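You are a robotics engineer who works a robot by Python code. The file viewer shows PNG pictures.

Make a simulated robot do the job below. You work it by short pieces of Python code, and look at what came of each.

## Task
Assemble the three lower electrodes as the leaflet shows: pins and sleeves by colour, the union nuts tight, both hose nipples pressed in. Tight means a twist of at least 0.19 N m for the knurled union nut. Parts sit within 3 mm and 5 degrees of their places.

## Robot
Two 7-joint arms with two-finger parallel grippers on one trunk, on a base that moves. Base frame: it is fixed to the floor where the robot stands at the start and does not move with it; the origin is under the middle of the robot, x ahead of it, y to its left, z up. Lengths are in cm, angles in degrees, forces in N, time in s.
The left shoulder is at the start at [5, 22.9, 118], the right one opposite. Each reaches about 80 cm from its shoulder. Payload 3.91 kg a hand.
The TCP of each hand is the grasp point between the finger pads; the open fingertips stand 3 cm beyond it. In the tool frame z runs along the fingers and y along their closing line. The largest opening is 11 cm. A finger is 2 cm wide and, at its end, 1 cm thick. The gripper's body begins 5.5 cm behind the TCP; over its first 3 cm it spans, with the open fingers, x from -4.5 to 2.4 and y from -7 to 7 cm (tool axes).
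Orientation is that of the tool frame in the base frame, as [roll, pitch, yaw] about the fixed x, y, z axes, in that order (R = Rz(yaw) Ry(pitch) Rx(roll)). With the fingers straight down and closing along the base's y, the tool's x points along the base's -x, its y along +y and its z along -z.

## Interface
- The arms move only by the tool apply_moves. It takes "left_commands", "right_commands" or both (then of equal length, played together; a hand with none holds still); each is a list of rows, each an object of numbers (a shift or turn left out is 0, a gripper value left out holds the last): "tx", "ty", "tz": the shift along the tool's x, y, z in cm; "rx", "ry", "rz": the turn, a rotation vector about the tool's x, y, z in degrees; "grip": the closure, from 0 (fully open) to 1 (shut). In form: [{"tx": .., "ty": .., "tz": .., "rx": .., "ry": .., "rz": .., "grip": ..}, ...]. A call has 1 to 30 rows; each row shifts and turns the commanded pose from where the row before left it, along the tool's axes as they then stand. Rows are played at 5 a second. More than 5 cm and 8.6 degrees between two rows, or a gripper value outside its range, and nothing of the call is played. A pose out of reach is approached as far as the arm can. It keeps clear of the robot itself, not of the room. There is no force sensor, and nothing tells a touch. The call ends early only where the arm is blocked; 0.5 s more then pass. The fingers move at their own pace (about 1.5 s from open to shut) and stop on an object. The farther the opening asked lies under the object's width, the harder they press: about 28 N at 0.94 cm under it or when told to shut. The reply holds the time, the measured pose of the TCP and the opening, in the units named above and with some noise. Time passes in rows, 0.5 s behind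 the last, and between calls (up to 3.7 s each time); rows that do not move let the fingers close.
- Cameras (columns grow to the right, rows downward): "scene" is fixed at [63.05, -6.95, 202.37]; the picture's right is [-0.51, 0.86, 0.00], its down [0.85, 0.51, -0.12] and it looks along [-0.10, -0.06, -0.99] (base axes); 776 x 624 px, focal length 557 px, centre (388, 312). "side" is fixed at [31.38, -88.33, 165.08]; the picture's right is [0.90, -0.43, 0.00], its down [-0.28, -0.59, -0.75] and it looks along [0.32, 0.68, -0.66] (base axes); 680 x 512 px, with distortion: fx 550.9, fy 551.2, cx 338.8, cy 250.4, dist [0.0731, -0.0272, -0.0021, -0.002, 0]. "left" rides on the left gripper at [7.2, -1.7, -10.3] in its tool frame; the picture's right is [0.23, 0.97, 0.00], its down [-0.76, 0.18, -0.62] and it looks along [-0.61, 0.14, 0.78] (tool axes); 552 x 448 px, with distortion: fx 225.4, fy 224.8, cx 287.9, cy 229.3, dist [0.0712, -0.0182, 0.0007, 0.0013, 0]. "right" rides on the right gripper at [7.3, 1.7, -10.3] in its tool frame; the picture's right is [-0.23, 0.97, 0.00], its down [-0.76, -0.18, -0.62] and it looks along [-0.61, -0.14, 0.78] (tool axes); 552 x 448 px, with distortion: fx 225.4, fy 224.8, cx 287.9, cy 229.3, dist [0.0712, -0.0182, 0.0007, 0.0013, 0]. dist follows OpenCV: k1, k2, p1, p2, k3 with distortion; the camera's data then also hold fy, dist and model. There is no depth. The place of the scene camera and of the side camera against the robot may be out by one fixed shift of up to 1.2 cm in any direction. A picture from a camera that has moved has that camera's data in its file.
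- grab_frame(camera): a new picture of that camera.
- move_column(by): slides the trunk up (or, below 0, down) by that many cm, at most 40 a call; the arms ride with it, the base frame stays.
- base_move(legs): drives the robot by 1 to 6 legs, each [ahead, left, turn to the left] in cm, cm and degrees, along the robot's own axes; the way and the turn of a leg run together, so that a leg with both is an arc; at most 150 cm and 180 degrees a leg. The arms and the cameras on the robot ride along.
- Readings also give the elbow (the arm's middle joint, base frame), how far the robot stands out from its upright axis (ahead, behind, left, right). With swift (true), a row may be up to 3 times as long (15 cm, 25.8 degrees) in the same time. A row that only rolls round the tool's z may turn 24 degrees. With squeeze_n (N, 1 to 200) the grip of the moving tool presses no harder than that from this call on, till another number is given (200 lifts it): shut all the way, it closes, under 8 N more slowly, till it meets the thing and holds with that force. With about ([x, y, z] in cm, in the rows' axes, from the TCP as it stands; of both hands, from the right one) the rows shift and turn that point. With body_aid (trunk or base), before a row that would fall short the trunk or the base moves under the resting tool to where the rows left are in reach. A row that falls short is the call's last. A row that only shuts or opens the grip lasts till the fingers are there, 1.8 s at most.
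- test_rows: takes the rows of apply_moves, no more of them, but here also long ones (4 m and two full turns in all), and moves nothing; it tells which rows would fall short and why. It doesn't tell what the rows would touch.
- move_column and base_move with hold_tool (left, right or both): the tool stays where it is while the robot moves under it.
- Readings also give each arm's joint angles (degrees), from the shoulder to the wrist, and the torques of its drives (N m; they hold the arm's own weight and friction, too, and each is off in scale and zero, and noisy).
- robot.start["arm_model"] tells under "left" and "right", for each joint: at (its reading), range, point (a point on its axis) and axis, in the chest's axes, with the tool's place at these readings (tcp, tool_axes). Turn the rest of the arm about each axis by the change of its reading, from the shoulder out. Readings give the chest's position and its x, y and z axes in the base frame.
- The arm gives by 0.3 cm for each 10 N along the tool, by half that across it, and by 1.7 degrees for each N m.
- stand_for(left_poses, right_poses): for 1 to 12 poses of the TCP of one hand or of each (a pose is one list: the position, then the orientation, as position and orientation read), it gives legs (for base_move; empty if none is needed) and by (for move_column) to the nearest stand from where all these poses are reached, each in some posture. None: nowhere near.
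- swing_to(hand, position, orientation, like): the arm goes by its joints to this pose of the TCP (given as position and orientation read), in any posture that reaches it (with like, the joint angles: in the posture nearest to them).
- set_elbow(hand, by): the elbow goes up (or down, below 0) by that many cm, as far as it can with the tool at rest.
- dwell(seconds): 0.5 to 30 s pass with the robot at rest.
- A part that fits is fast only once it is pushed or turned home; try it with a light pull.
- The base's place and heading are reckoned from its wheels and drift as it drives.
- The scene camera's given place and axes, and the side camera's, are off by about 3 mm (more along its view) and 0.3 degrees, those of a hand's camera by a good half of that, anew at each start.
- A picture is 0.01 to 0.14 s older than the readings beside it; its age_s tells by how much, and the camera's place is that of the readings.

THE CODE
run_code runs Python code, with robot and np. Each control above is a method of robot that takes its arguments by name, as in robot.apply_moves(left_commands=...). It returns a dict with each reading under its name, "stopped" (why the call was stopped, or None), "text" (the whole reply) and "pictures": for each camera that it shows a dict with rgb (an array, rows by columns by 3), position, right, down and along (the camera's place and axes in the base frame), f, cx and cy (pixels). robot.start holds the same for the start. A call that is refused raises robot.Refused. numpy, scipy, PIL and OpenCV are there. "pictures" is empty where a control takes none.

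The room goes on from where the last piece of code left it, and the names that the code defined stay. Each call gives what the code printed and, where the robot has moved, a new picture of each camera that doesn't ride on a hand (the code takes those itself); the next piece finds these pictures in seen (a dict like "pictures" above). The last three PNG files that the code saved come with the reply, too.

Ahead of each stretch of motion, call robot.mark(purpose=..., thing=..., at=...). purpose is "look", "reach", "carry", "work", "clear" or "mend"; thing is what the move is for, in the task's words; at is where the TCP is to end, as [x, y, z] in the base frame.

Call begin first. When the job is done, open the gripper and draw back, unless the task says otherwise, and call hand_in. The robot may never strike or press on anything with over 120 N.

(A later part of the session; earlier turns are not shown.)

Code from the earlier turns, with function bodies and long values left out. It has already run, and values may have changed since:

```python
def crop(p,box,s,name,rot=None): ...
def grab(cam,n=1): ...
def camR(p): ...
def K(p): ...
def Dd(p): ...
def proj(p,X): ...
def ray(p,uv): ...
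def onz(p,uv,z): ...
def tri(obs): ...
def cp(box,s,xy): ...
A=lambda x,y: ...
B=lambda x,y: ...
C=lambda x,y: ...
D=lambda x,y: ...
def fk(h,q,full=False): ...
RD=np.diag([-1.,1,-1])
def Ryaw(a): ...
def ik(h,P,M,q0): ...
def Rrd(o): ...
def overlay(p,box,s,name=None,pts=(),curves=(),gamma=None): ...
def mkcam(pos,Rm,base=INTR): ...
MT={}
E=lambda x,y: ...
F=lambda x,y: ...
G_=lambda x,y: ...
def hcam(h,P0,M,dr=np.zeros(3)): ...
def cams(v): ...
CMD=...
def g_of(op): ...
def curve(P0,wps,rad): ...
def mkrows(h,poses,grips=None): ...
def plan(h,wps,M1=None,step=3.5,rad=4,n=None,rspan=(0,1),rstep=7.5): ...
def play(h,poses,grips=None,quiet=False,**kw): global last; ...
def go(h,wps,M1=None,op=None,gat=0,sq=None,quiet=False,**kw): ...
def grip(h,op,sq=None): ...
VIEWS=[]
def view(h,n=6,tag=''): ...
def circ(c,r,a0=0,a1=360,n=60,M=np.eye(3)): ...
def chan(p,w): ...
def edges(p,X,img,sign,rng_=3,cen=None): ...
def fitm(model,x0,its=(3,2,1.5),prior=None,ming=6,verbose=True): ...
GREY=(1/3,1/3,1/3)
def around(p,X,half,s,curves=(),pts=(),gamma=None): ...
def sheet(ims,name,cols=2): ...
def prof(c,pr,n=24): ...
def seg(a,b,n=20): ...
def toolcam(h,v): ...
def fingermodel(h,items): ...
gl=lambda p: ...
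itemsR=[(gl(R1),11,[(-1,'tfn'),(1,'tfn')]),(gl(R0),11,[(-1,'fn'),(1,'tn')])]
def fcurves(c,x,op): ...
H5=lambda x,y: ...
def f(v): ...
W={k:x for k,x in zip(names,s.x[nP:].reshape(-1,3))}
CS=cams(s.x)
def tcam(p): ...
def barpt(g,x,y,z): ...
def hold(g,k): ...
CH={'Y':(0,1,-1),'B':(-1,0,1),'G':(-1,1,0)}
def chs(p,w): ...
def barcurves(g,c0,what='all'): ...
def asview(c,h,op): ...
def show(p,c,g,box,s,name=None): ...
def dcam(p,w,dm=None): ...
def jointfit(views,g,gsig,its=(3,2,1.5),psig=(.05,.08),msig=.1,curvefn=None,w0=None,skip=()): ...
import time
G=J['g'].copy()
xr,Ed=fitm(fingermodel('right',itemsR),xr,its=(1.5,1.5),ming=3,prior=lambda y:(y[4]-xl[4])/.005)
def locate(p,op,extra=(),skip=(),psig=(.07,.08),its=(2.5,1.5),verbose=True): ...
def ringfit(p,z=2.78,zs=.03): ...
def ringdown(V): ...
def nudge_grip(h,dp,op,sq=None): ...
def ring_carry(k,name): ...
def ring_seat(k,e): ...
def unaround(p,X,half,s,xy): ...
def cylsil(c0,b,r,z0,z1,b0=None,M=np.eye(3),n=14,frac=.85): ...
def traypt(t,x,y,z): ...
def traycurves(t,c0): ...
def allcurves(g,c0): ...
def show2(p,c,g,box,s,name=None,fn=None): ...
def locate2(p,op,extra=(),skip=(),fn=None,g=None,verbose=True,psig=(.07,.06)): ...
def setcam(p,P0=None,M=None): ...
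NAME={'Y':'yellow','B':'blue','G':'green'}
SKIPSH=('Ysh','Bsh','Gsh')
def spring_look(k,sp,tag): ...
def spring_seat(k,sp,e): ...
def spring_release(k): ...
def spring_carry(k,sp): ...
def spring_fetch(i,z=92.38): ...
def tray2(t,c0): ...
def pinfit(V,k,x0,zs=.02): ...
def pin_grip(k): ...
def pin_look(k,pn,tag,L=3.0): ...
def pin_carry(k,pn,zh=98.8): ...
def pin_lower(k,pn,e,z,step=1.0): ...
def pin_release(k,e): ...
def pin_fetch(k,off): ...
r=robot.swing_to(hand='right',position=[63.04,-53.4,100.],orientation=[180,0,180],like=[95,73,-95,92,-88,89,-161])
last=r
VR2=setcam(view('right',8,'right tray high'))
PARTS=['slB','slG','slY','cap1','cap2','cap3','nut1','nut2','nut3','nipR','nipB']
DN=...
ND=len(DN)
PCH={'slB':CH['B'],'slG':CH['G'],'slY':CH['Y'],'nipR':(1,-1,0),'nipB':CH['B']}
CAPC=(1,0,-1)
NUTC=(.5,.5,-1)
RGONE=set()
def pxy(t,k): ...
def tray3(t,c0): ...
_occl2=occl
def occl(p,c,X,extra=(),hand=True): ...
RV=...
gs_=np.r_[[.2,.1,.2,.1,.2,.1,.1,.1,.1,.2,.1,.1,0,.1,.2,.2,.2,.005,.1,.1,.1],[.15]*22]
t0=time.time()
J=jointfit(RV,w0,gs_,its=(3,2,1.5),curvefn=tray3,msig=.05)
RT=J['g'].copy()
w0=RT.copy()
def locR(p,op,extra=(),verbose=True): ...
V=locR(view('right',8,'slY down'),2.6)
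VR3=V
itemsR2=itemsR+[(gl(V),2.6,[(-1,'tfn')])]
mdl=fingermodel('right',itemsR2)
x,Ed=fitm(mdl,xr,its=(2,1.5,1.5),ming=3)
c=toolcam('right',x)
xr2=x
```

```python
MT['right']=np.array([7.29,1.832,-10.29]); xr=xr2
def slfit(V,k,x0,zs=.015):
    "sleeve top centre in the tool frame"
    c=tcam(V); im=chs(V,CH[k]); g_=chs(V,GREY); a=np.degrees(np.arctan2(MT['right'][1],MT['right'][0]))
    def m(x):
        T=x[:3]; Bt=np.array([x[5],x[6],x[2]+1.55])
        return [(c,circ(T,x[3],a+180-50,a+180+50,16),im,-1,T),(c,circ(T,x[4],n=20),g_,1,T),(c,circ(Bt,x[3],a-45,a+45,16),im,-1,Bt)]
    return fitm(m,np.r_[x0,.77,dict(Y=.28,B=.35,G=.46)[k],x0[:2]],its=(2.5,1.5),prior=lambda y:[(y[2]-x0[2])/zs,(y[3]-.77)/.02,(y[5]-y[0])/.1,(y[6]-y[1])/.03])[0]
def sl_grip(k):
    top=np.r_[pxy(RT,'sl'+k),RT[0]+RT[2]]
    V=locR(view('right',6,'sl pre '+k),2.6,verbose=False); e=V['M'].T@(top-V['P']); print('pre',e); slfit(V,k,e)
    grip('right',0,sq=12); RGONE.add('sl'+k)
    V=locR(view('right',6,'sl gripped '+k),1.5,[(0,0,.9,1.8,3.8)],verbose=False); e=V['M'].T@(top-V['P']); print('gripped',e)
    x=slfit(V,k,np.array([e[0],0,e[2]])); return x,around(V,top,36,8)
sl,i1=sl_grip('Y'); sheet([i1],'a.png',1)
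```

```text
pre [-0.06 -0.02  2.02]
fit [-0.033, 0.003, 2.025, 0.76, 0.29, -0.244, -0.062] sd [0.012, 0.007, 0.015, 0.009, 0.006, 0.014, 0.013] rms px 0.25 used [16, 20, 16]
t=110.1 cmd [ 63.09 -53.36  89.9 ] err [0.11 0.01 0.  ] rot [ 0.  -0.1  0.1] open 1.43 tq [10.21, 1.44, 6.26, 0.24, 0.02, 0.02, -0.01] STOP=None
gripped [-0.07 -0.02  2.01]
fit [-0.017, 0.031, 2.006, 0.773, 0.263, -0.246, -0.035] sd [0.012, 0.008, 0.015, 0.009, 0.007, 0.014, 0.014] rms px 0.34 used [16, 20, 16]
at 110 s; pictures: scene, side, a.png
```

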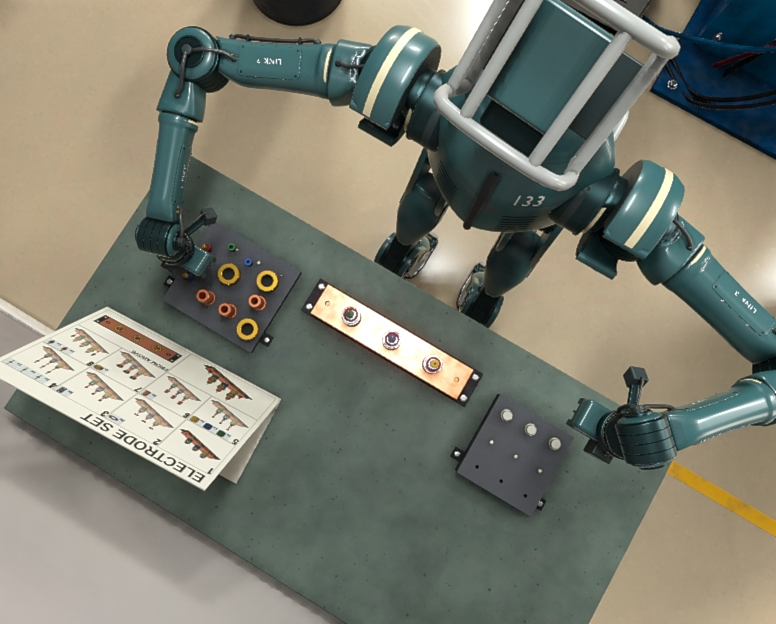

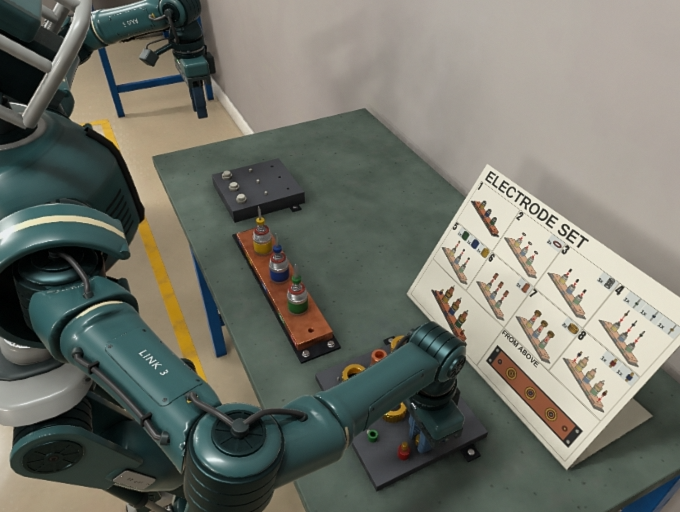

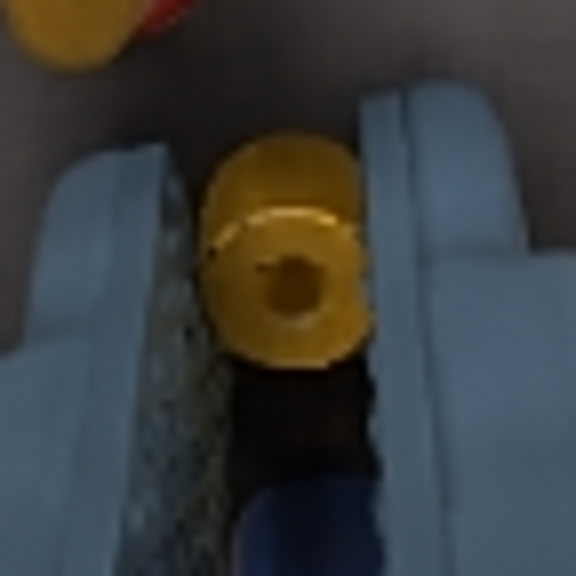

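```python
RGONE=set()
def tray4(t,c0):
    out=tray3(t[:-2],c0); D_=dict(zip(DN,t))
    for k in PARTS:
        if k in RGONE: continue
        b=np.r_[pxy(t,k),t[0]]; b0=np.r_[pxy(w0,k),w0[0]]
        if k[:2]=='sl':
            s_=cylsil(c0,b,D_['slR'],t[-2],D_['slH'],b0); out.append((k+'b',s_['b'][0],PCH[k],-1,s_['b'][1]))
        if k[:3]=='nip':
            s_=cylsil(c0,b,D_['nipR'],t[-1],D_['nipH'],b0); out.append((k+'b',s_['b'][0],PCH[k],-1,s_['b'][1]))
    return out
setcam(VR2); setcam(VR3); VR2['psig']=VR3['psig']=(.1,.1)
RV={'R2':VR2,'R3':VR3,'R1':dict(asview(CS['R1'],'right',11),psig=(.025,.03)),'R0':dict(asview(CS['R0'],'right',11),psig=(.04,.04)),'S':dict(CS['S'],psig=(.15,.08)),'lG':dict(VIEWS[11],psig=(.015,.03))}
for n in('R1','R0','S'): RV[n]['skip']=('slBi','slGi','slYi')
gs_=np.r_[[.2,.1,.2,.1,.2,.1,.1,.1,.1,.2,.1,.1,0,.1,.2,.2,.2,.005,.1,.1,.1],[.15]*22,.3,.3]
t0=time.time(); J=jointfit(RV,np.r_[RT,.3,.2],gs_,its=(2.5,1.5),curvefn=tray4,msig=.05); print(time.time()-t0)
print(dict(zip(DN,J['g'].round(3).tolist())),J['g'][-2:]); print({k:pxy(J['g'],k).round(3).tolist() for k in PARTS}); print(J['sd'][:J['nf']].round(3).tolist(),np.degrees(J['dm']))
for n in RV: print(n,J['w'][n][:3],np.degrees(J['w'][n][3:]),{k:v[0] for k,v in J['info'][n].items()})
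show2(VR3,J['cams']['R3'],J['g'],(200,0,552,250),5,'a.png',fn=tray4);None
```

```text
87.8113522529602
{'tz': 86.452, 'slR': 0.738, 'slH': 1.523, 'capR': 1.227, 'capH': 4.095, 'capr': 0.77, 'flR': 1.428, 'flZ': 0.187, 'nutR': 2.156, 'nutH': 2.189, 'nutr': 1.322, 'nipR': 0.869, 'nipH': 1.75, 'stR': 0.375, 'stH': 3.272, 'edy': -56.431, 'edx': 73.706, 'yaw': 0.007, 'rB': 0.32, 'rG': 0.42, 'rY': 0.268} [0.38 0.29]
{'slB': [57.645, -44.824], 'slG': [56.784, -49.533], 'slY': [63.022, -53.353], 'cap1': [63.877, -38.409], 'cap2': [68.449, -42.693], 'cap3': [68.416, -48.05], 'nut1': [58.991, -39.017], 'nut2': [61.905, -46.663], 'nut3': [69.564, -37.073], 'nipR': [59.703, -53.923], 'nipB': [66.676, -53.87]}
[0.068, 0.005, 0.064, 0.011, 0.061, 0.007, 0.021, 0.063, 0.006, 0.06, 0.005, 0.008, 0.018, 0.074, 0.047, 0.067, 0.003, 0.009, 0.008, 0.012, 0.025, 0.03, 0.025, 0.03, 0.032, 0.034, 0.028, 0.026, 0.034, 0.032, 0.032, 0.032, 0.024, 0.026, 0.027, 0.028, 0.034, 0.03, 0.028, 0.034, 0.035, 0.035, 0.066, 0.069] [ 0.   -0.03 -0.    0.03 -0.    0.01]
R2 [-0.14  0.01  0.09] [-0.02  0.03  0.17] {'slBt': -0.12, 'slBi': -0.06, 'slGt': -0.03, 'slGi': 0.09, 'slYt': 0.01, 'slYi': 0.05, 'cap1t': 0.23, 'cap1i': -0.11, 'cap1f': 0.81, 'cap3t': 0.16, 'cap3i': -0.12, 'cap3f': 0.08, 'nut1t': 0.33, 'nut1i': -0.28, 'nut2t': 0.21, 'nut2i': -0.31, 'nut3t': 0.23, 'nut3i': -0.13, 'nipRl': -0.23, 'nipRr': -0.4, 'nipRs': 0.09, 'nipBl': -0.0, 'nipBr': 0.19, 'nipBs': -0.05, 'edy': 0.14, 'edx': 0.13, 'slBb': 0.08, 'slGb': 0.37, 'slYb': 0.1, 'nipRb': 0.08, 'nipBb': -0.01}
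R3 [-0.15  0.01  0.08] [ 0.01 -0.08  0.06] {'slBt': -0.25, 'slBi': 0.13, 'slGt': -0.08, 'slGi': -0.11, 'slYt': -0.02, 'slYi': -0.06, 'cap1f': -0.26, 'cap2f': -0.17, 'cap3f': -0.31, 'nut2t': -0.3, 'nut2i': -0.26, 'nipRl': -0.01, 'nipRr': -0.11, 'nipRs': -0.25, 'nipBl': 0.22, 'nipBr': 0.08, 'edy': 0.01, 'slBb': -0.2, 'slGb': 0.81, 'slYb': -0.26, 'nipRb': -0.17, 'nipBb': -0.14}
R1 [ 0.01 -0.01 -0.01] [-0.   -0.   -0.01] {'slBt': 0.32, 'slGt': -0.05, 'slYt': -0.09, 'cap1t': -0.06, 'cap1i': -0.07, 'cap1f': -0.28, 'cap2t': -0.1, 'cap2i': -0.07, 'cap2f': -0.07, 'cap3t': -0.12, 'cap3i': 0.01, 'cap3f': -0.05, 'nut1t': -0.01, 'nut1i': -0.0, 'nut2t': -0.03, 'nut2i': 0.01, 'nut3t': -0.02, 'nut3i': 0.07, 'nipRl': -0.07, 'nipRr': 0.09, 'nipRs': 0.15, 'nipBl': 0.08, 'nipBr': 0.14, 'nipBs': 0.12, 'edy': -0.1, 'edx': -0.27, 'slBb': 0.48, 'slGb': 0.37, 'slYb': 0.37, 'nipRb': 0.17, 'nipBb': 0.29}
R0 [ 0.   -0.    0.02] [ 0.01 -0.01 -0.01] {'slBt': -0.27, 'slGt': -0.1, 'slYt': -0.08, 'cap1t': -0.06, 'cap1i': 0.02, 'cap1f': 0.04, 'cap2t': 0.39, 'cap2i': 0.1, 'cap2f': 0.23, 'cap3t': 0.29, 'cap3i': 0.14, 'cap3f': 0.21, 'nut1t': -0.14, 'nut1i': 0.25, 'nut2t': -0.21, 'nut2i': 0.24, 'nut3t': -0.06, 'nut3i': 0.23, 'nipBl': 0.14, 'nipBr': 0.11, 'nipBs': -0.03, 'edy': -0.07, 'slBb': 0.27, 'slGb': 0.31, 'slYb': 0.12, 'nipBb': 0.19}
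S [ 0.06  0.01 -0.04] [ 0.01 -0.01 -0.02] {'slBt': -0.06, 'slGt': 0.04, 'slYt': -0.07, 'cap1t': -0.01, 'cap1i': 0.01, 'cap1f': 0.1, 'cap2t': -0.16, 'cap2i': 0.03, 'cap2f': 0.1, 'cap3t': -0.15, 'cap3i': 0.1, 'cap3f': 0.04, 'nut1t': -0.05, 'nut1i': 0.35, 'nut2t': -0.01, 'nut2i': 0.31, 'nut3t': 0.01, 'nut3i': 0.45, 'nipRl': 0.2, 'nipRr': -0.11, 'nipRs': 0.21, 'nipBl': 0.63, 'nipBr': 0.06, 'nipBs': 0.12, 'slBb': -0.13, 'slGb': -0.23, 'slYb': 0.02, 'nipRb': -0.02, 'nipBb': 0.11}
lG [ 0.  0. -0.] [0.01 0.   0.  ] {'cap1t': 0.05, 'cap1i': 0.17, 'cap1f': -0.04, 'nut1t': -0.09, 'nut1i': 0.2}
at 110 s; pictures: a.png
```

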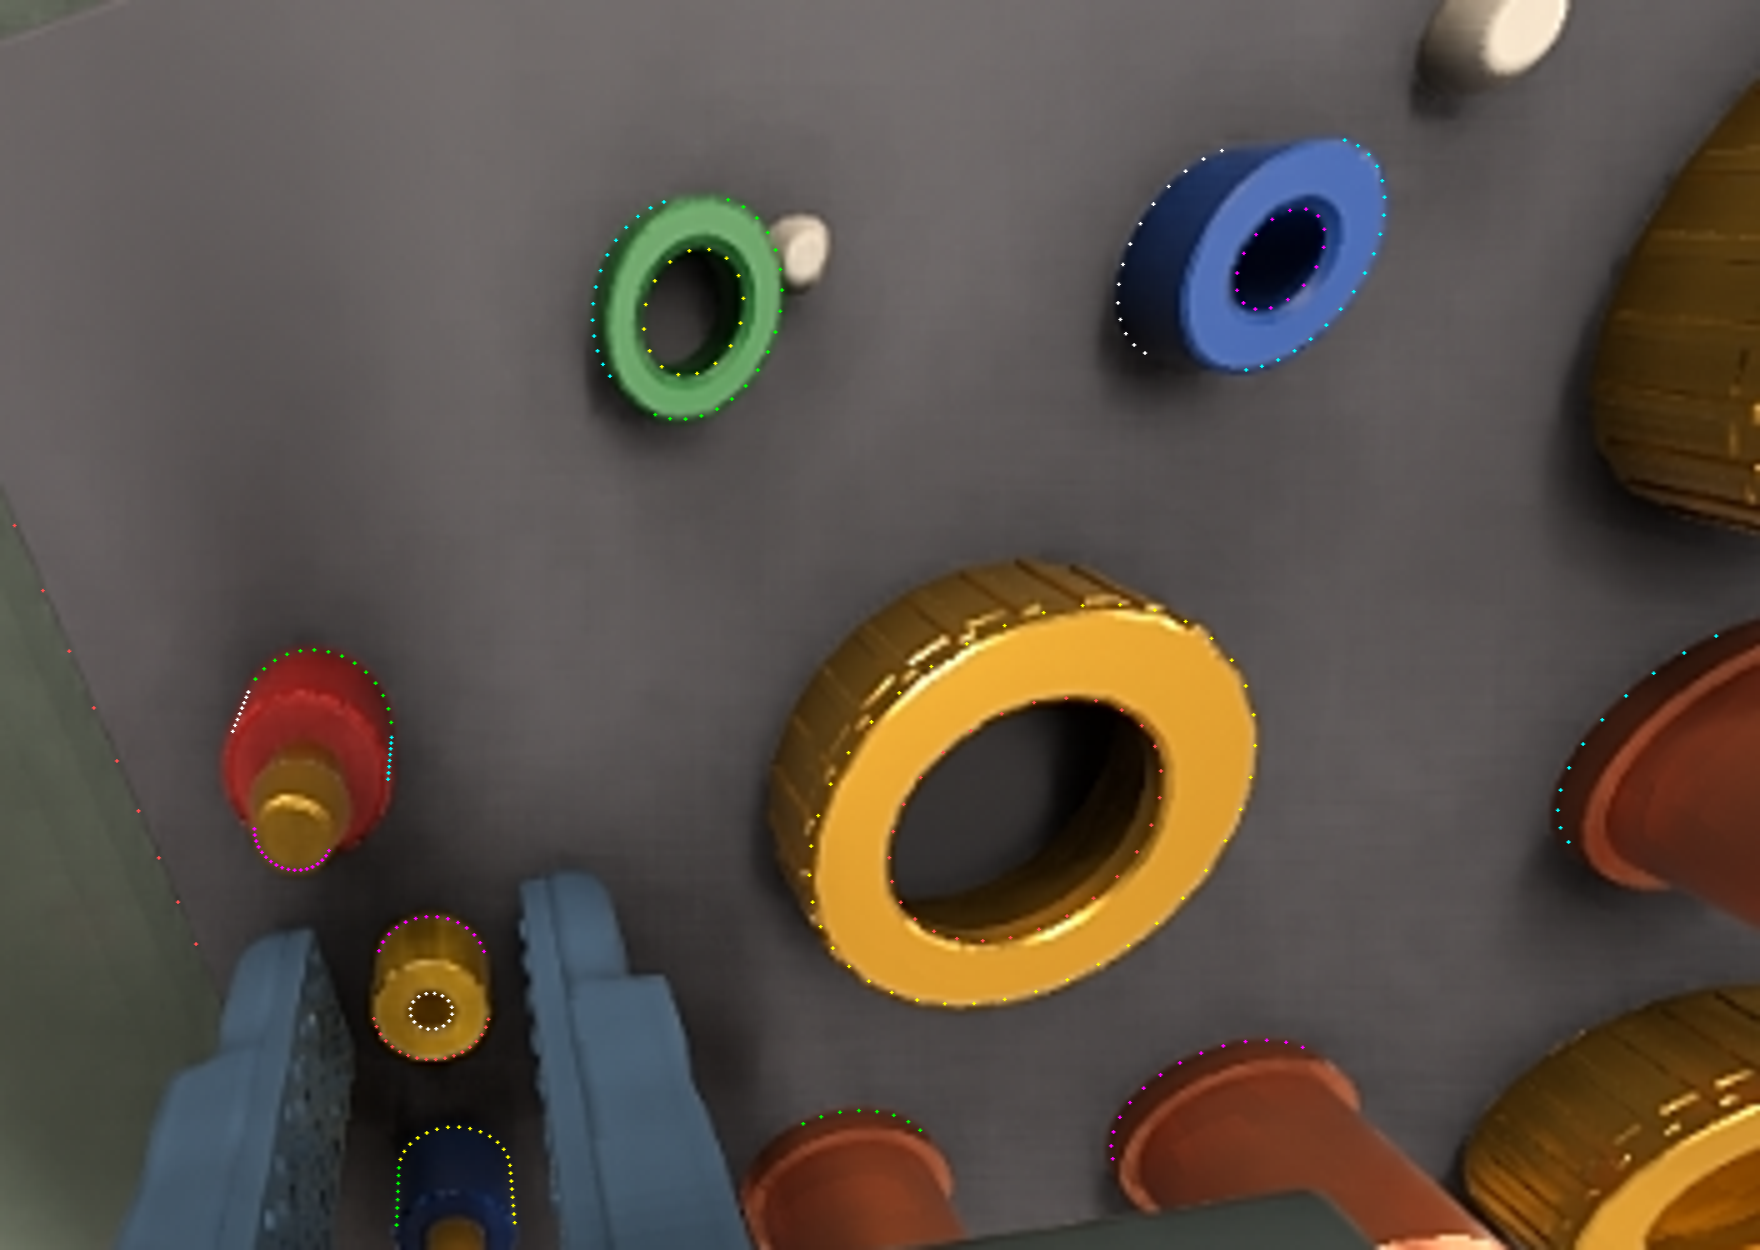

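```python
RT=J['g'][:-2].copy(); w0=RT.copy(); RGONE={'slY'}
def slfit(V,k,x0,zs=.015):
    c=tcam(V); im=chs(V,CH[k]); g_=chs(V,GREY); a=np.degrees(np.arctan2(MT['right'][1],MT['right'][0]))
    def m(x):
        T=x[:3]; Bt=np.array([x[5],x[6],x[2]+1.14])
        return [(c,circ(T,x[3],a+180-50,a+180+50,16),im,-1,T),(c,circ(T,x[4],n=20),g_,1,T),(c,circ(Bt,x[3],a-45,a+45,16),im,-1,Bt)]
    return fitm(m,np.r_[x0[:3],.745,dict(Y=.27,B=.33,G=.43)[k],x0[:2]],its=(2.5,1.5),prior=lambda y:[(y[2]-x0[2])/zs,(y[3]-.745)/.02,(y[5]-y[0])/.1,(y[6]-y[1])/.03])[0]
TOP={'Y':9,'B':9,'G':9}
def sl_look(k,sl,tag):
    V=locate(view('right',8,tag),1.45,[(0,0,.9,1.8,3.6)],skip=SKIPSH); b=hold(G,k)
    x=slfit(V,k,sl); w=lambda z:V['P']+V['M']@(np.r_[x[0],x[1]*.6,x[2]]+[0,0,z])
    e=w(1.4)-b; print('sleeve foot rel holder',e)
    cv=[circ(w(0),.745,n=20),circ(w(1.14),.745,n=20),circ(b+[0,0,7.33+.19],.825,n=24),circ(b+[0,0,7.33+.98],.825,n=24),(b+[0,0,11.56])[None]]
    return V,e,[around(V,b+[0,0,10],44,8,gamma=.7),around(V,b+[0,0,10],44,8,cv,gamma=.7)]
def sl_carry(k,sl,M1=None,zh=100.9):
    b=hold(G,k); robot.mark(purpose='carry',thing='%s sleeve to the %s pin'%(NAME[k],NAME[k]),at=[b[0],b[1],95.85+1.4+sl[2]])
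    P0=CMD['right'][0]; t=b[:2]+[sl[0]+.1,0.0]; zt=zh+1.4+sl[2]
    go('right',[P0+[0,0,6],[57.5,-29,105.3],[*t,105.6],[*t,zt]] if k!='G' else [P0+[0,0,6],[57.5,-31,105.3],[*t,105.8],[*t,zt]],M1=M1,rad=4,step=4,rspan=(.15,.85))
    return sl_look(k,sl,'sleeve over '+k)
sl=np.array([-.03,0.01,2.0]); V,e,ims=sl_carry('Y',sl); sheet(ims,'a.png'); S1=grab('side',6); crop(S1,(225,170,325,320),8,'b.png'); print(last['text'])
```

```text
t=114.6 cmd [ 56.29  -0.91 104.3 ] err [ 0.13 -0.05 -0.03] rot [ 0.  -0.1  0.1] open 1.43 tq [13.15, 0.65, 6.65, -0.88, -0.07, -0.07, -0.05] STOP=None
tool [56.283, -0.868, 104.423] -cmd [-0.007, 0.044, 0.123] tilt [-0.05 -0.11  0.17] sd [0.023, 0.022, 0.026] {'Yb0': (0.27, 24), 'Yb1': (0.45, 24), 'Bb0': (-0.62, 24), 'Bb1': (0.11, 21), 'Gb0': (-0.06, 24), 'Gb1': (0.08, 22), 'hL': (-0.39, 20), 'hLend': (0.07, 14), 'hRend': (0.06, 6), 'far': (0.18, 38)}
fit [-0.027, 0.032, 2.0, 0.747, 0.289, -0.023, 0.021] sd [0.012, 0.007, 0.015, 0.008, 0.006, 0.014, 0.012] rms px 0.22 used [16, 20, 16]
sleeve foot rel holder [ 0.1   0.06 13.54]
clock: 114.6
left_position: [52.89, 25.1, 110.89]
left_orientation: [180.0, -0.1, 180.0]
left_opening: 2.59
left_joint angles: [101.0, 77.6, -78.2, 120.1, -76.1, 108.1, -135.1]
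left_joint torques: [5.0, 0.24, 3.75, -1.73, 0.05, -0.01, -0.08]
left_elbow: [31.77, 43.74, 120.12]
right_position: [56.42, -0.96, 104.27]
right_orientation: [180.0, 0.1, -179.9]
right_opening: 1.43
right_joint angles: [98.7, 1.8, -89.8, 90.8, -81.4, 90.4, -90.9]
right_joint torques: [13.15, 0.65, 6.65, -0.88, -0.07, -0.07, -0.05]
right_elbow: [53.91, -31.01, 122.92]
right joints allow a turn about the tool's z of: [300.0, -80.0]
trunk travel left (down, up): [-40.0, 10.3]
robot x, y, heading: [18.3, -9.26, 0.0]
stands out: [42.7, 29.5, 59.2, 29.5]
chest position: [18.16, -9.1, 117.96]
chest axes: [[1.0, 0.0008, 0.0], [-0.0008, 1.0, 0.0001], [0.0, -0.0001, 1.0]]
at 115 s; pictures: scene, side, a.png, b.png
```

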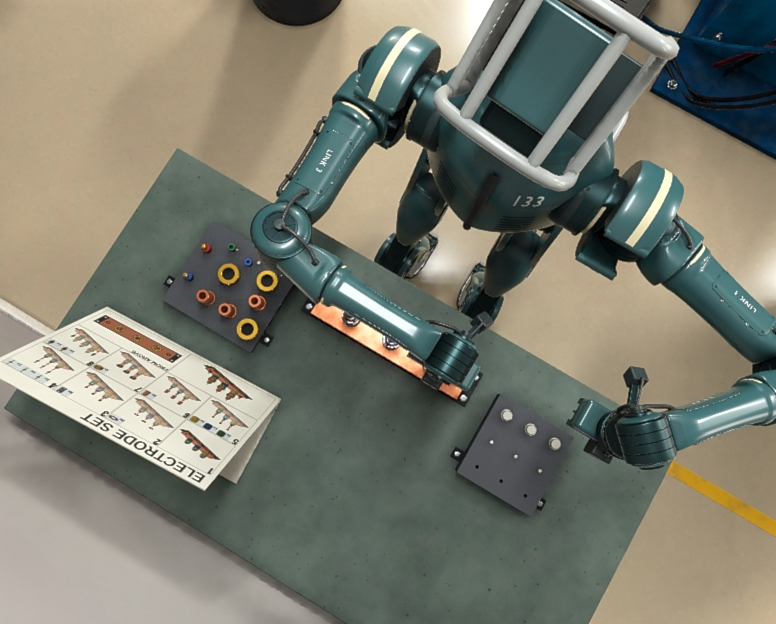

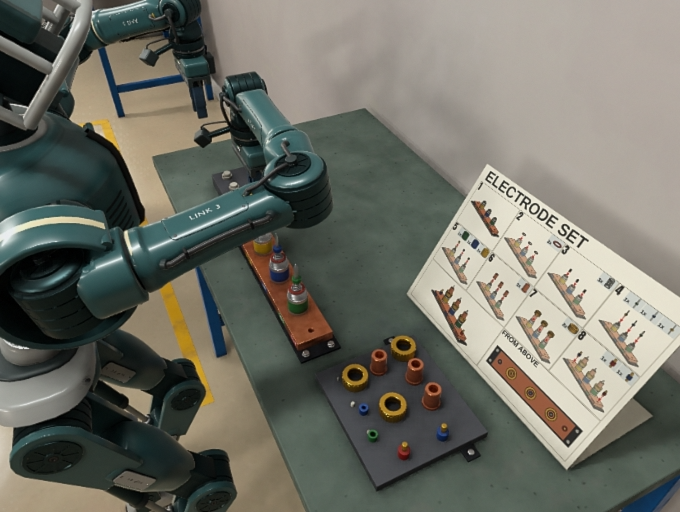

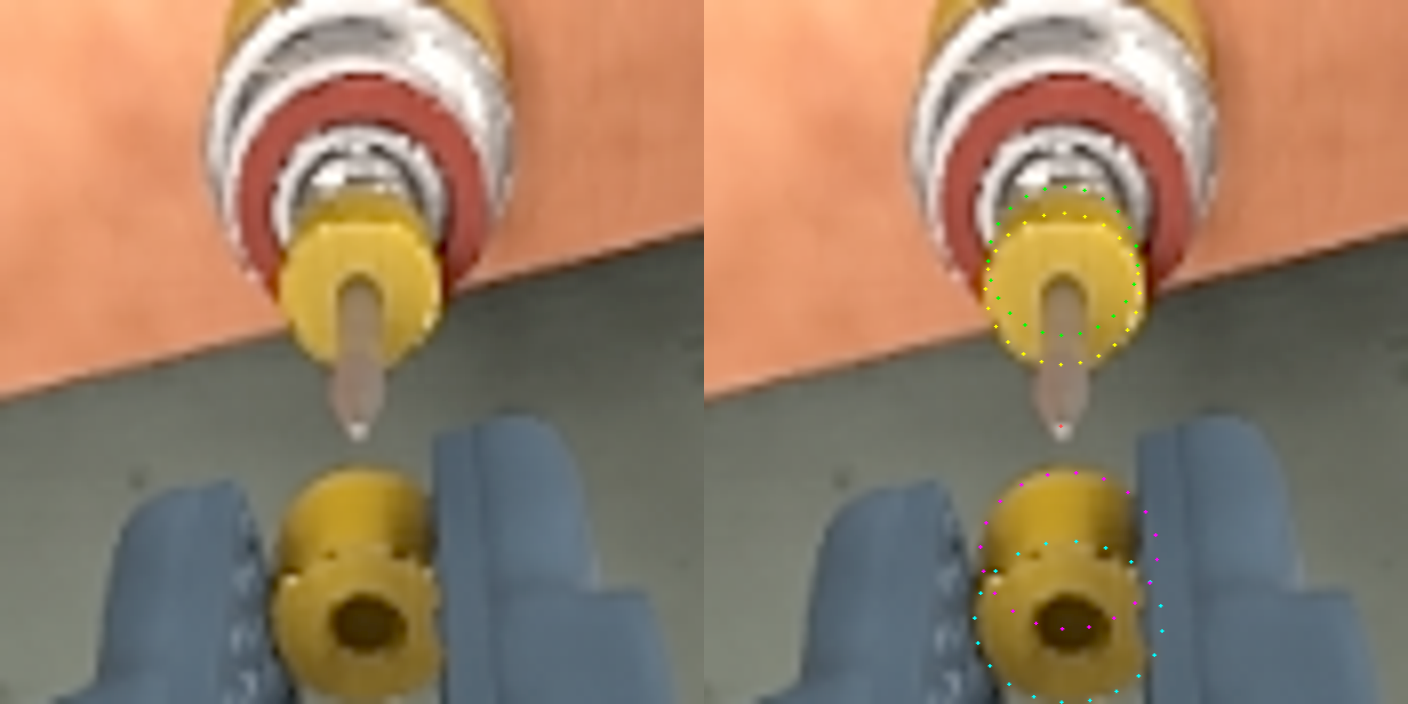

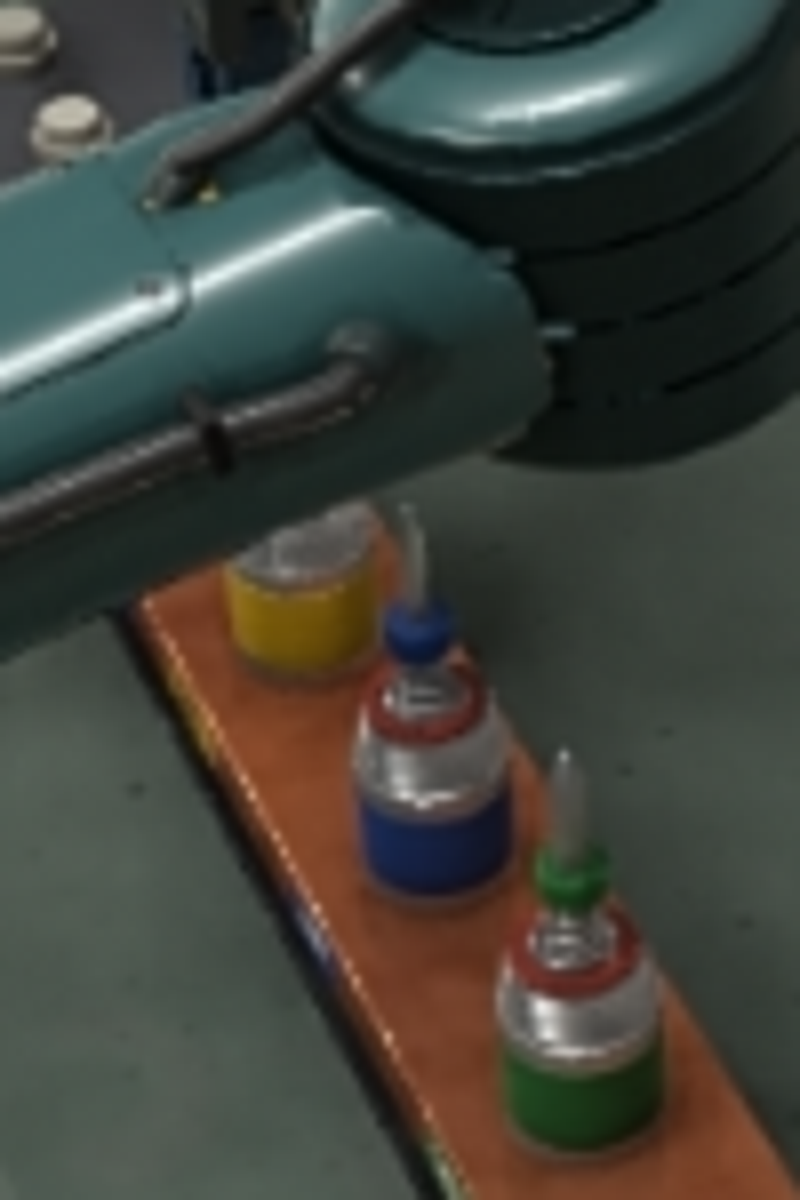

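```python
def sl_lower(k,sl,e,z,step=1.0,aim=(.03,0)):
    P=CMD['right'][0]; t=P-[e[0]-aim[0],e[1]-aim[1],0]; dz=e[2]-z
    go('right',[t-[0,0,min(.6,dz*.3)],t-[0,0,dz]],step=step,rad=.3)
    return sl_look(k,sl,'sleeve on '+k)
V,e,ims=sl_lower('Y',sl,e,10.3,step=.9); sheet(ims,'a.png')
```

```text
t=116.0 cmd [ 56.22  -0.97 101.06] err [-0.06 -0.01 -0.02] rot [ 0.  -0.2  0.1] open 1.43 tq [12.8, 0.61, 6.47, -0.74, -0.05, -0.06, -0.05] STOP=None
tool [56.146, -0.907, 101.196] -cmd [-0.077, 0.065, 0.136] tilt [-0.06 -0.18  0.17] sd [0.019, 0.018, 0.022] {'Yb0': (0.26, 24), 'Yb1': (0.29, 24), 'Bb0': (-0.22, 24), 'Bb1': (0.12, 21), 'Gb0': (-0.08, 22), 'Gb1': (0.02, 23), 'hL': (-0.43, 20), 'hLend': (0.09, 14), 'hRend': (0.16, 6), 'far': (0.21, 31)}
fit [-0.025, 0.032, 2.0, 0.752, 0.287, -0.028, 0.029] sd [0.012, 0.007, 0.015, 0.009, 0.006, 0.014, 0.012] rms px 0.24 used [16, 20, 16]
sleeve foot rel holder [-0.04  0.02 10.31]
at 116 s; pictures: scene, side, a.png
```

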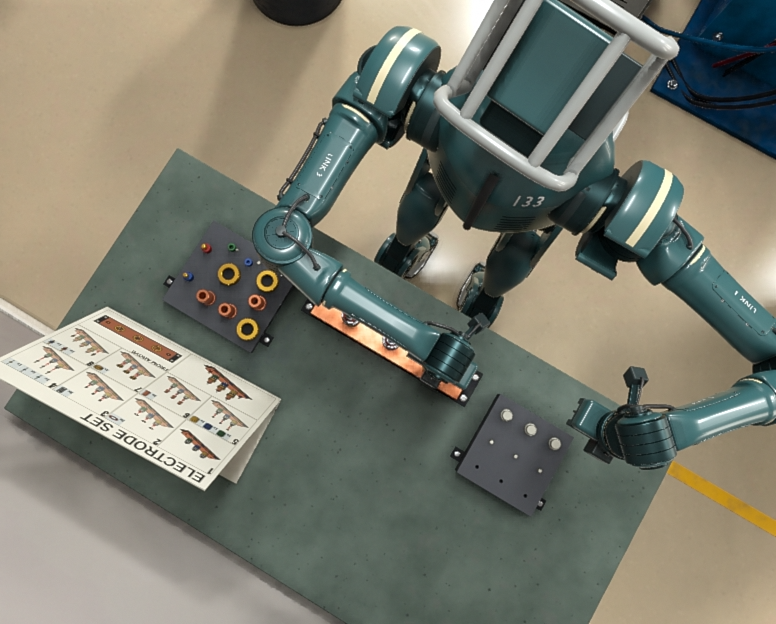

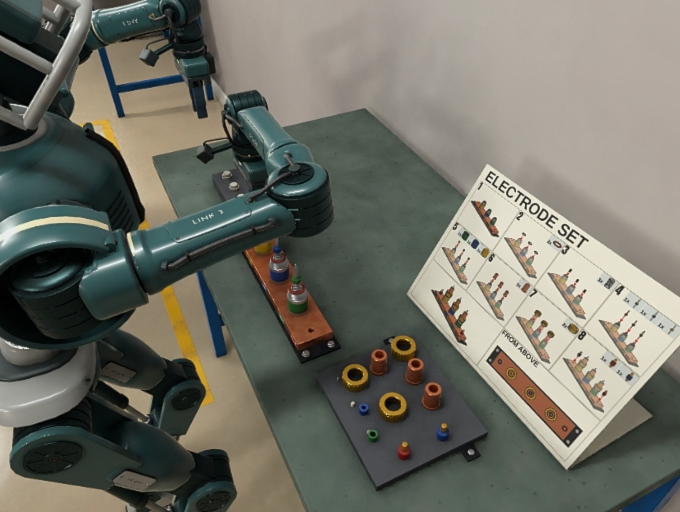

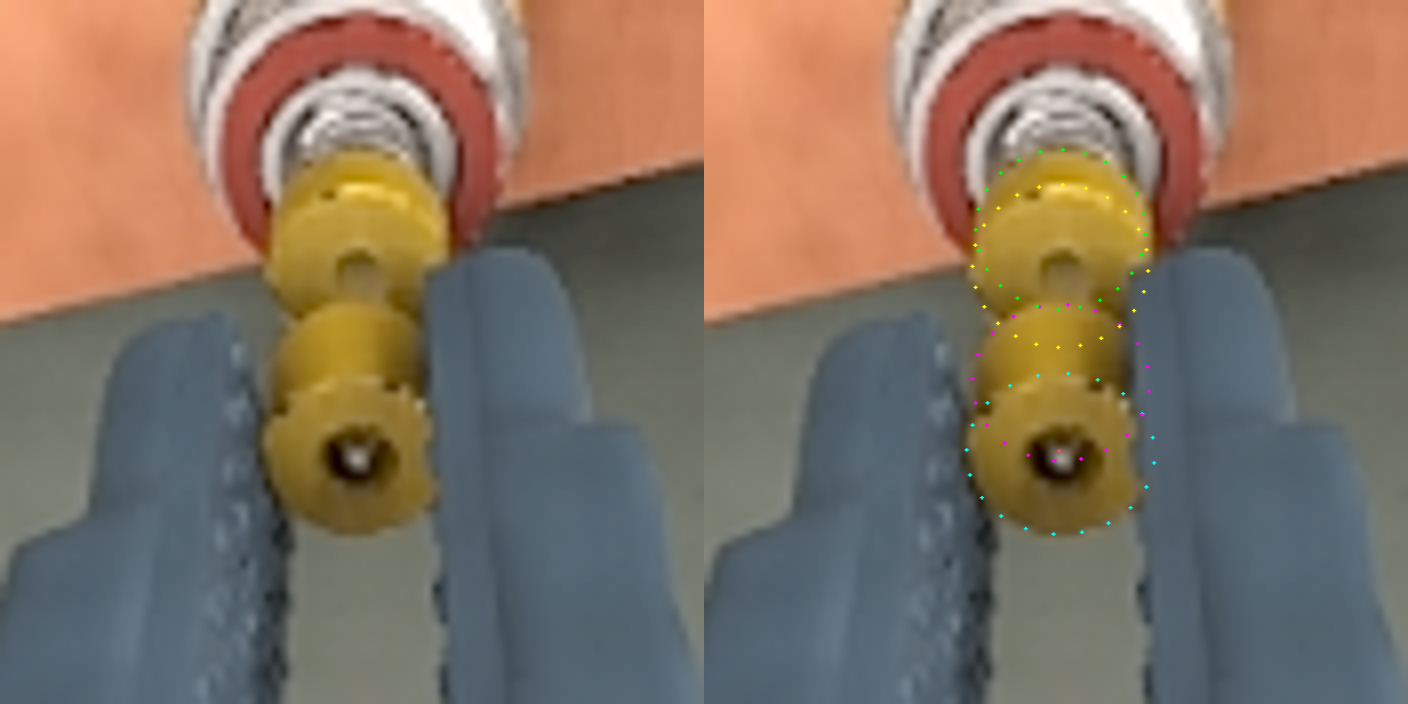

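```python
def sl_release(k):
    b=hold(G,k); robot.mark(purpose='clear',thing='%s sleeve'%NAME[k],at=[b[0],b[1],103])
    grip('right',2.6); V=locate(view('right',8,'sleeve released '+k),2.6,[(0,0,1,-1,4)],skip=SKIPSH,verbose=False)
    cv=[circ(b+[0,0,7.33+z],r_,n=20) for z,r_ in((.19,.825),(1.26,.745),(2.4,.745))]+[(b+[0,0,11.56])[None]]
    return [around(V,b+[0,0,9.5],44,8,gamma=.7),around(V,b+[0,0,9.5],44,8,cv,gamma=.7)]
V,e,ims=sl_lower('Y',sl,e,8.42,step=.8,aim=(.01,0))
if np.hypot(*e[:2])<.13 and e[2]<8.55: ims+=sl_release('Y')
sheet(ims,'a.png')
for nm,obs in (('pegG',[(J['cams']['R2'],cp((220,20),5.5,(603,153))),(J['cams']['R3'],cp((200,0),5,(806,248))),(CS['R1'],E(699,387)),(CS['S'],B(410,668))]),('pegB',[(J['cams']['R2'],cp((220,20),5.5,(1012,15))),(CS['R1'],E(793,364)),(CS['S'],B(315,498))])): print(nm,tri(obs))
```

```text
t=117.0 cmd [56.27 -0.99 99.17] err [ 0.02  0.05 -0.13] rot [ 0.  -0.2  0.1] open 1.43 tq [13.16, 0.16, 6.39, -0.67, -0.02, -0.03, -0.01] STOP=None
tool [56.184, -0.975, 99.259] -cmd [-0.086, 0.017, 0.092] tilt [-0.07 -0.18  0.16] sd [0.017, 0.016, 0.02] {'Yb0': (0.2, 24), 'Yb1': (0.35, 24), 'Bb0': (-0.21, 24), 'Bb1': (0.12, 22), 'Gb0': (-0.14, 21), 'Gb1': (0.01, 23), 'hL': (-0.4, 20), 'hLend': (0.02, 14), 'hRend': (-0.02, 6), 'far': (0.21, 29)}
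fit [-0.043, 0.031, 2.0, 0.727, 0.309, -0.03, -0.01] sd [0.018, 0.008, 0.015, 0.014, 0.009, 0.02, 0.03] rms px 0.2 used [9, 14, 6]
sleeve foot rel holder [ 0.02 -0.05  8.38]
t=117.6 cmd [56.27 -0.99 99.17] err [ 0.01  0.05 -0.12] rot [ 0.  -0.2  0.1] open 2.64 tq [13.19, 0.4, 6.41, -0.55, 0.04, 0.03, -0.03] STOP=None
pegG (array([ 56.6 , -48.39,  87.06]), [array([ 0.4, -0.8]), array([-0.3, -1.6]), array([0.2, 0.4]), array([0.3, 0.1])])
pegB (array([ 56.54, -42.96,  87.31]), [array([ 1.3, -0.8]), array([-0.1, -0. ]), array([0.3, 0.3])])
at 118 s; pictures: scene, side, a.png
```

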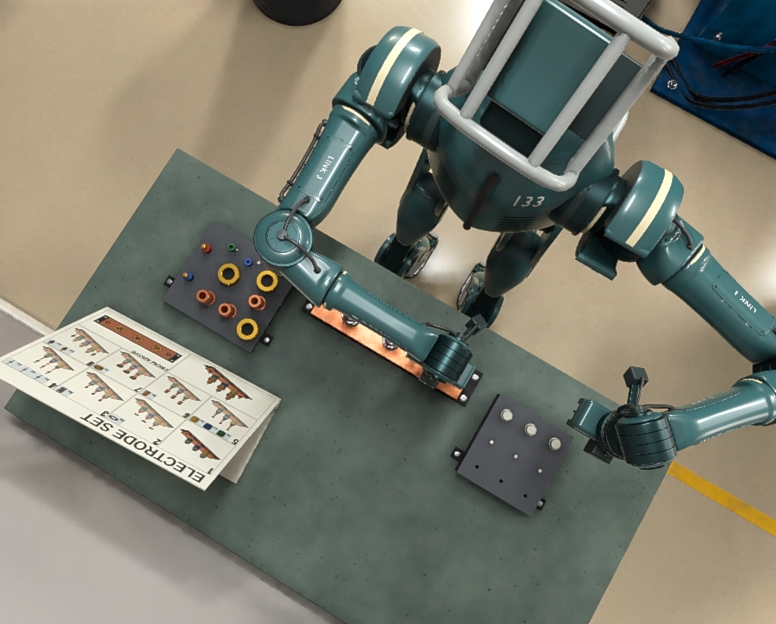

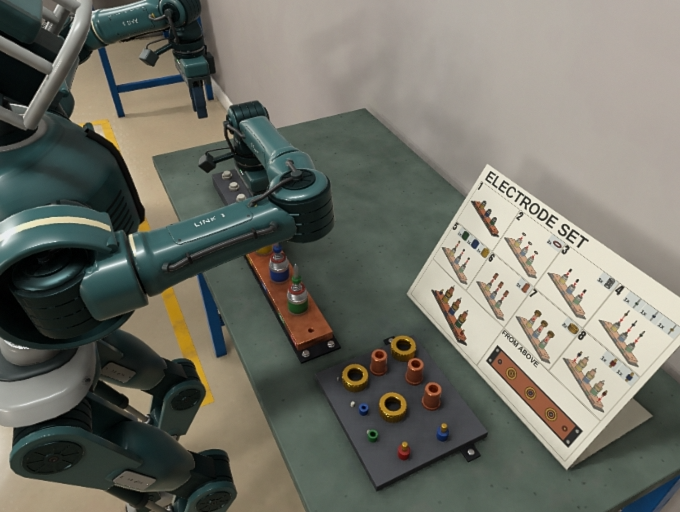

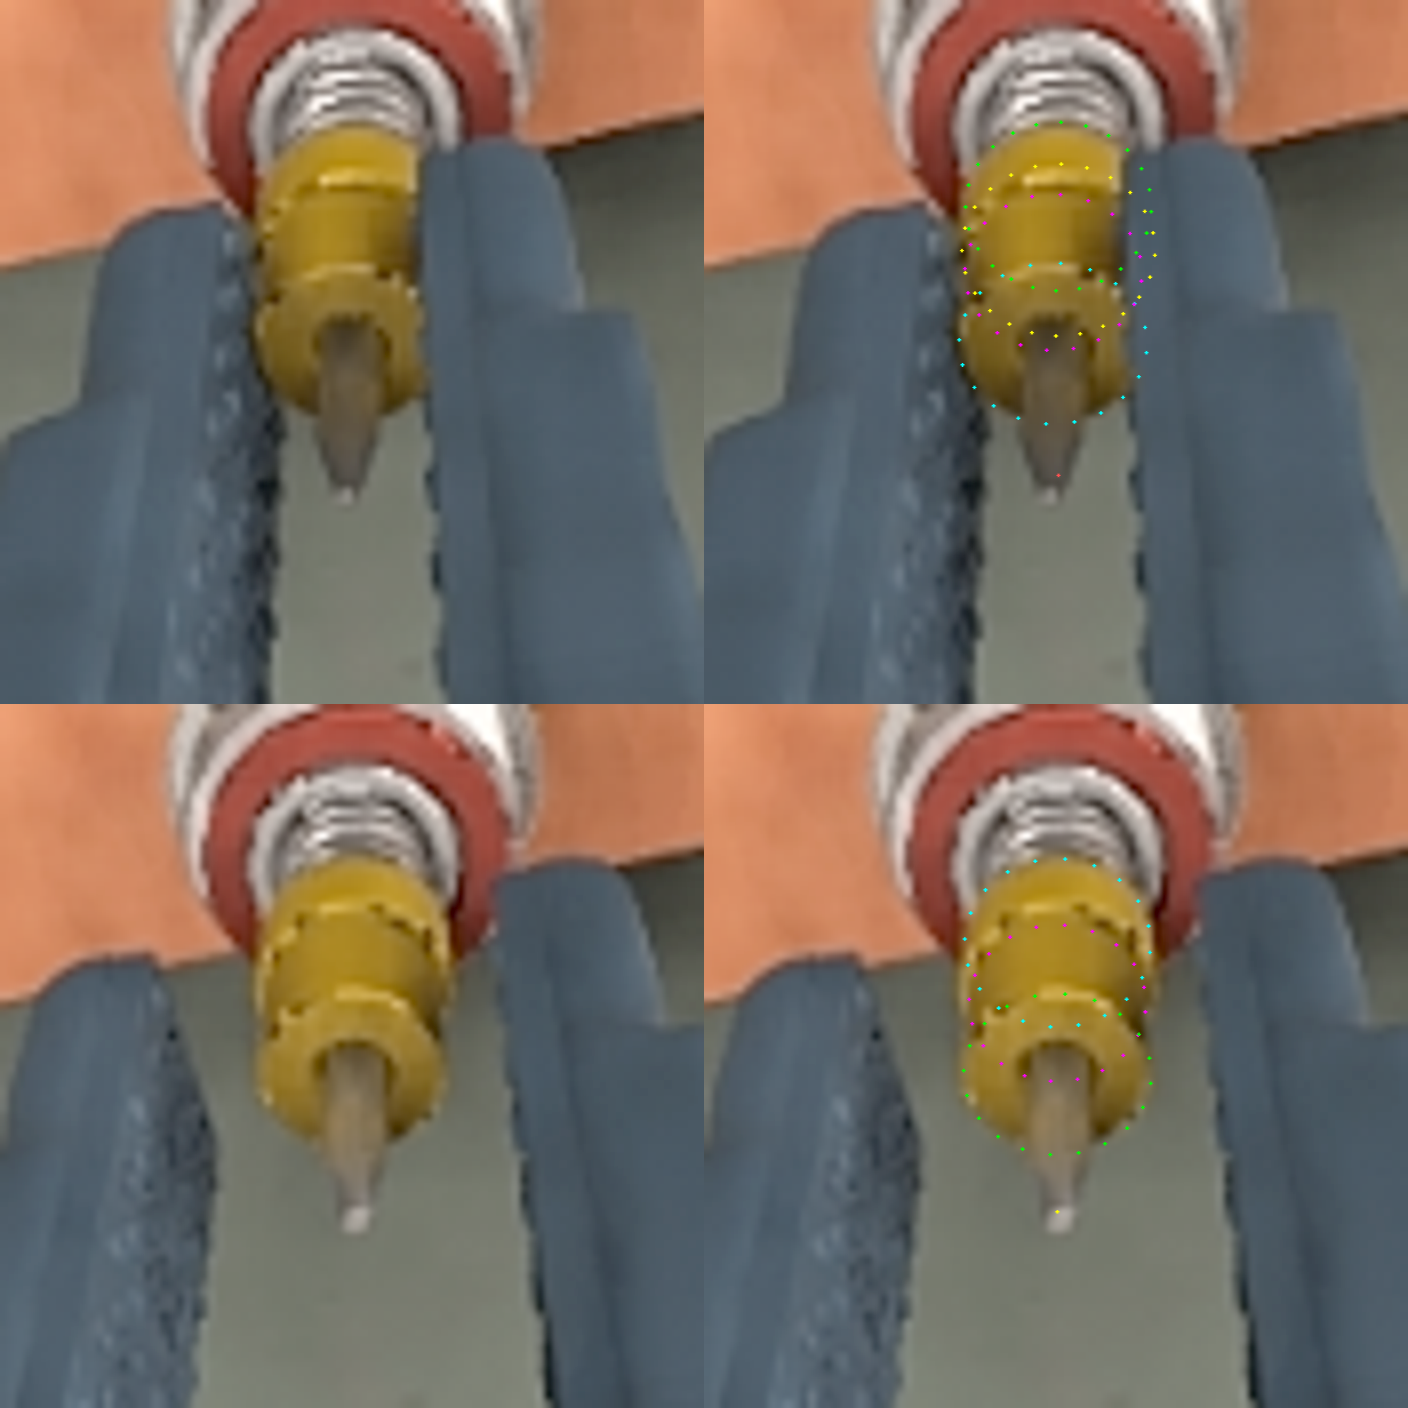

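```python
def sl_fetch(k,yaw):
    t=pxy(RT,'sl'+k)+[.06,-.02]; robot.mark(purpose='reach',thing=NAME[k]+' sleeve',at=[*t,89.9])
    P=CMD['right'][0]
    go('right',[[P[0],P[1],105.3],[57,-27,104.3],[*t,97],[*t,89.85]],M1=Ryaw(yaw),rad=3.5,step=4,rspan=(.15,.8))
    V=locR(view('right',6,'sl down '+k),2.6); top=np.r_[pxy(RT,'sl'+k),RT[0]+RT[2]]; e=V['M'].T@(top-V['P']); print('sleeve in tool',e)
    x=slfit(V,k,e); return V,x,around(V,top,50,7)
V,x,i1=sl_fetch('B',-30); sheet([i1],'a.png',1)
```

```text
t=122.1 cmd [ 57.7  -44.84  89.85] err [0.13 0.05 0.05] rot [-0.1  -0.17  0.1 ] open 2.64 tq [8.89, 1.0, 6.15, 0.73, -0.07, -0.06, -0.01] STOP=None
tool [57.615, -44.766, 89.892] -cmd [-0.09, 0.078, 0.042] tilt [-0.1  -0.12  0.13] sd [0.016, 0.009, 0.022] {'slBt': 1.22, 'slBi': -0.84, 'cap1i': 0.23, 'nut1t': -0.08, 'nut1i': -0.29, 'nut2t': 0.14, 'nut2i': -0.26, 'edy': -0.18}
sleeve in tool [-0.05 -0.03  1.92]
fit [0.072, 0.033, 1.917, 0.749, 0.341, 0.047, 0.027] sd [0.012, 0.007, 0.015, 0.008, 0.006, 0.014, 0.012] rms px 0.22 used [16, 20, 16]
at 122 s; pictures: scene, side, a.png
```

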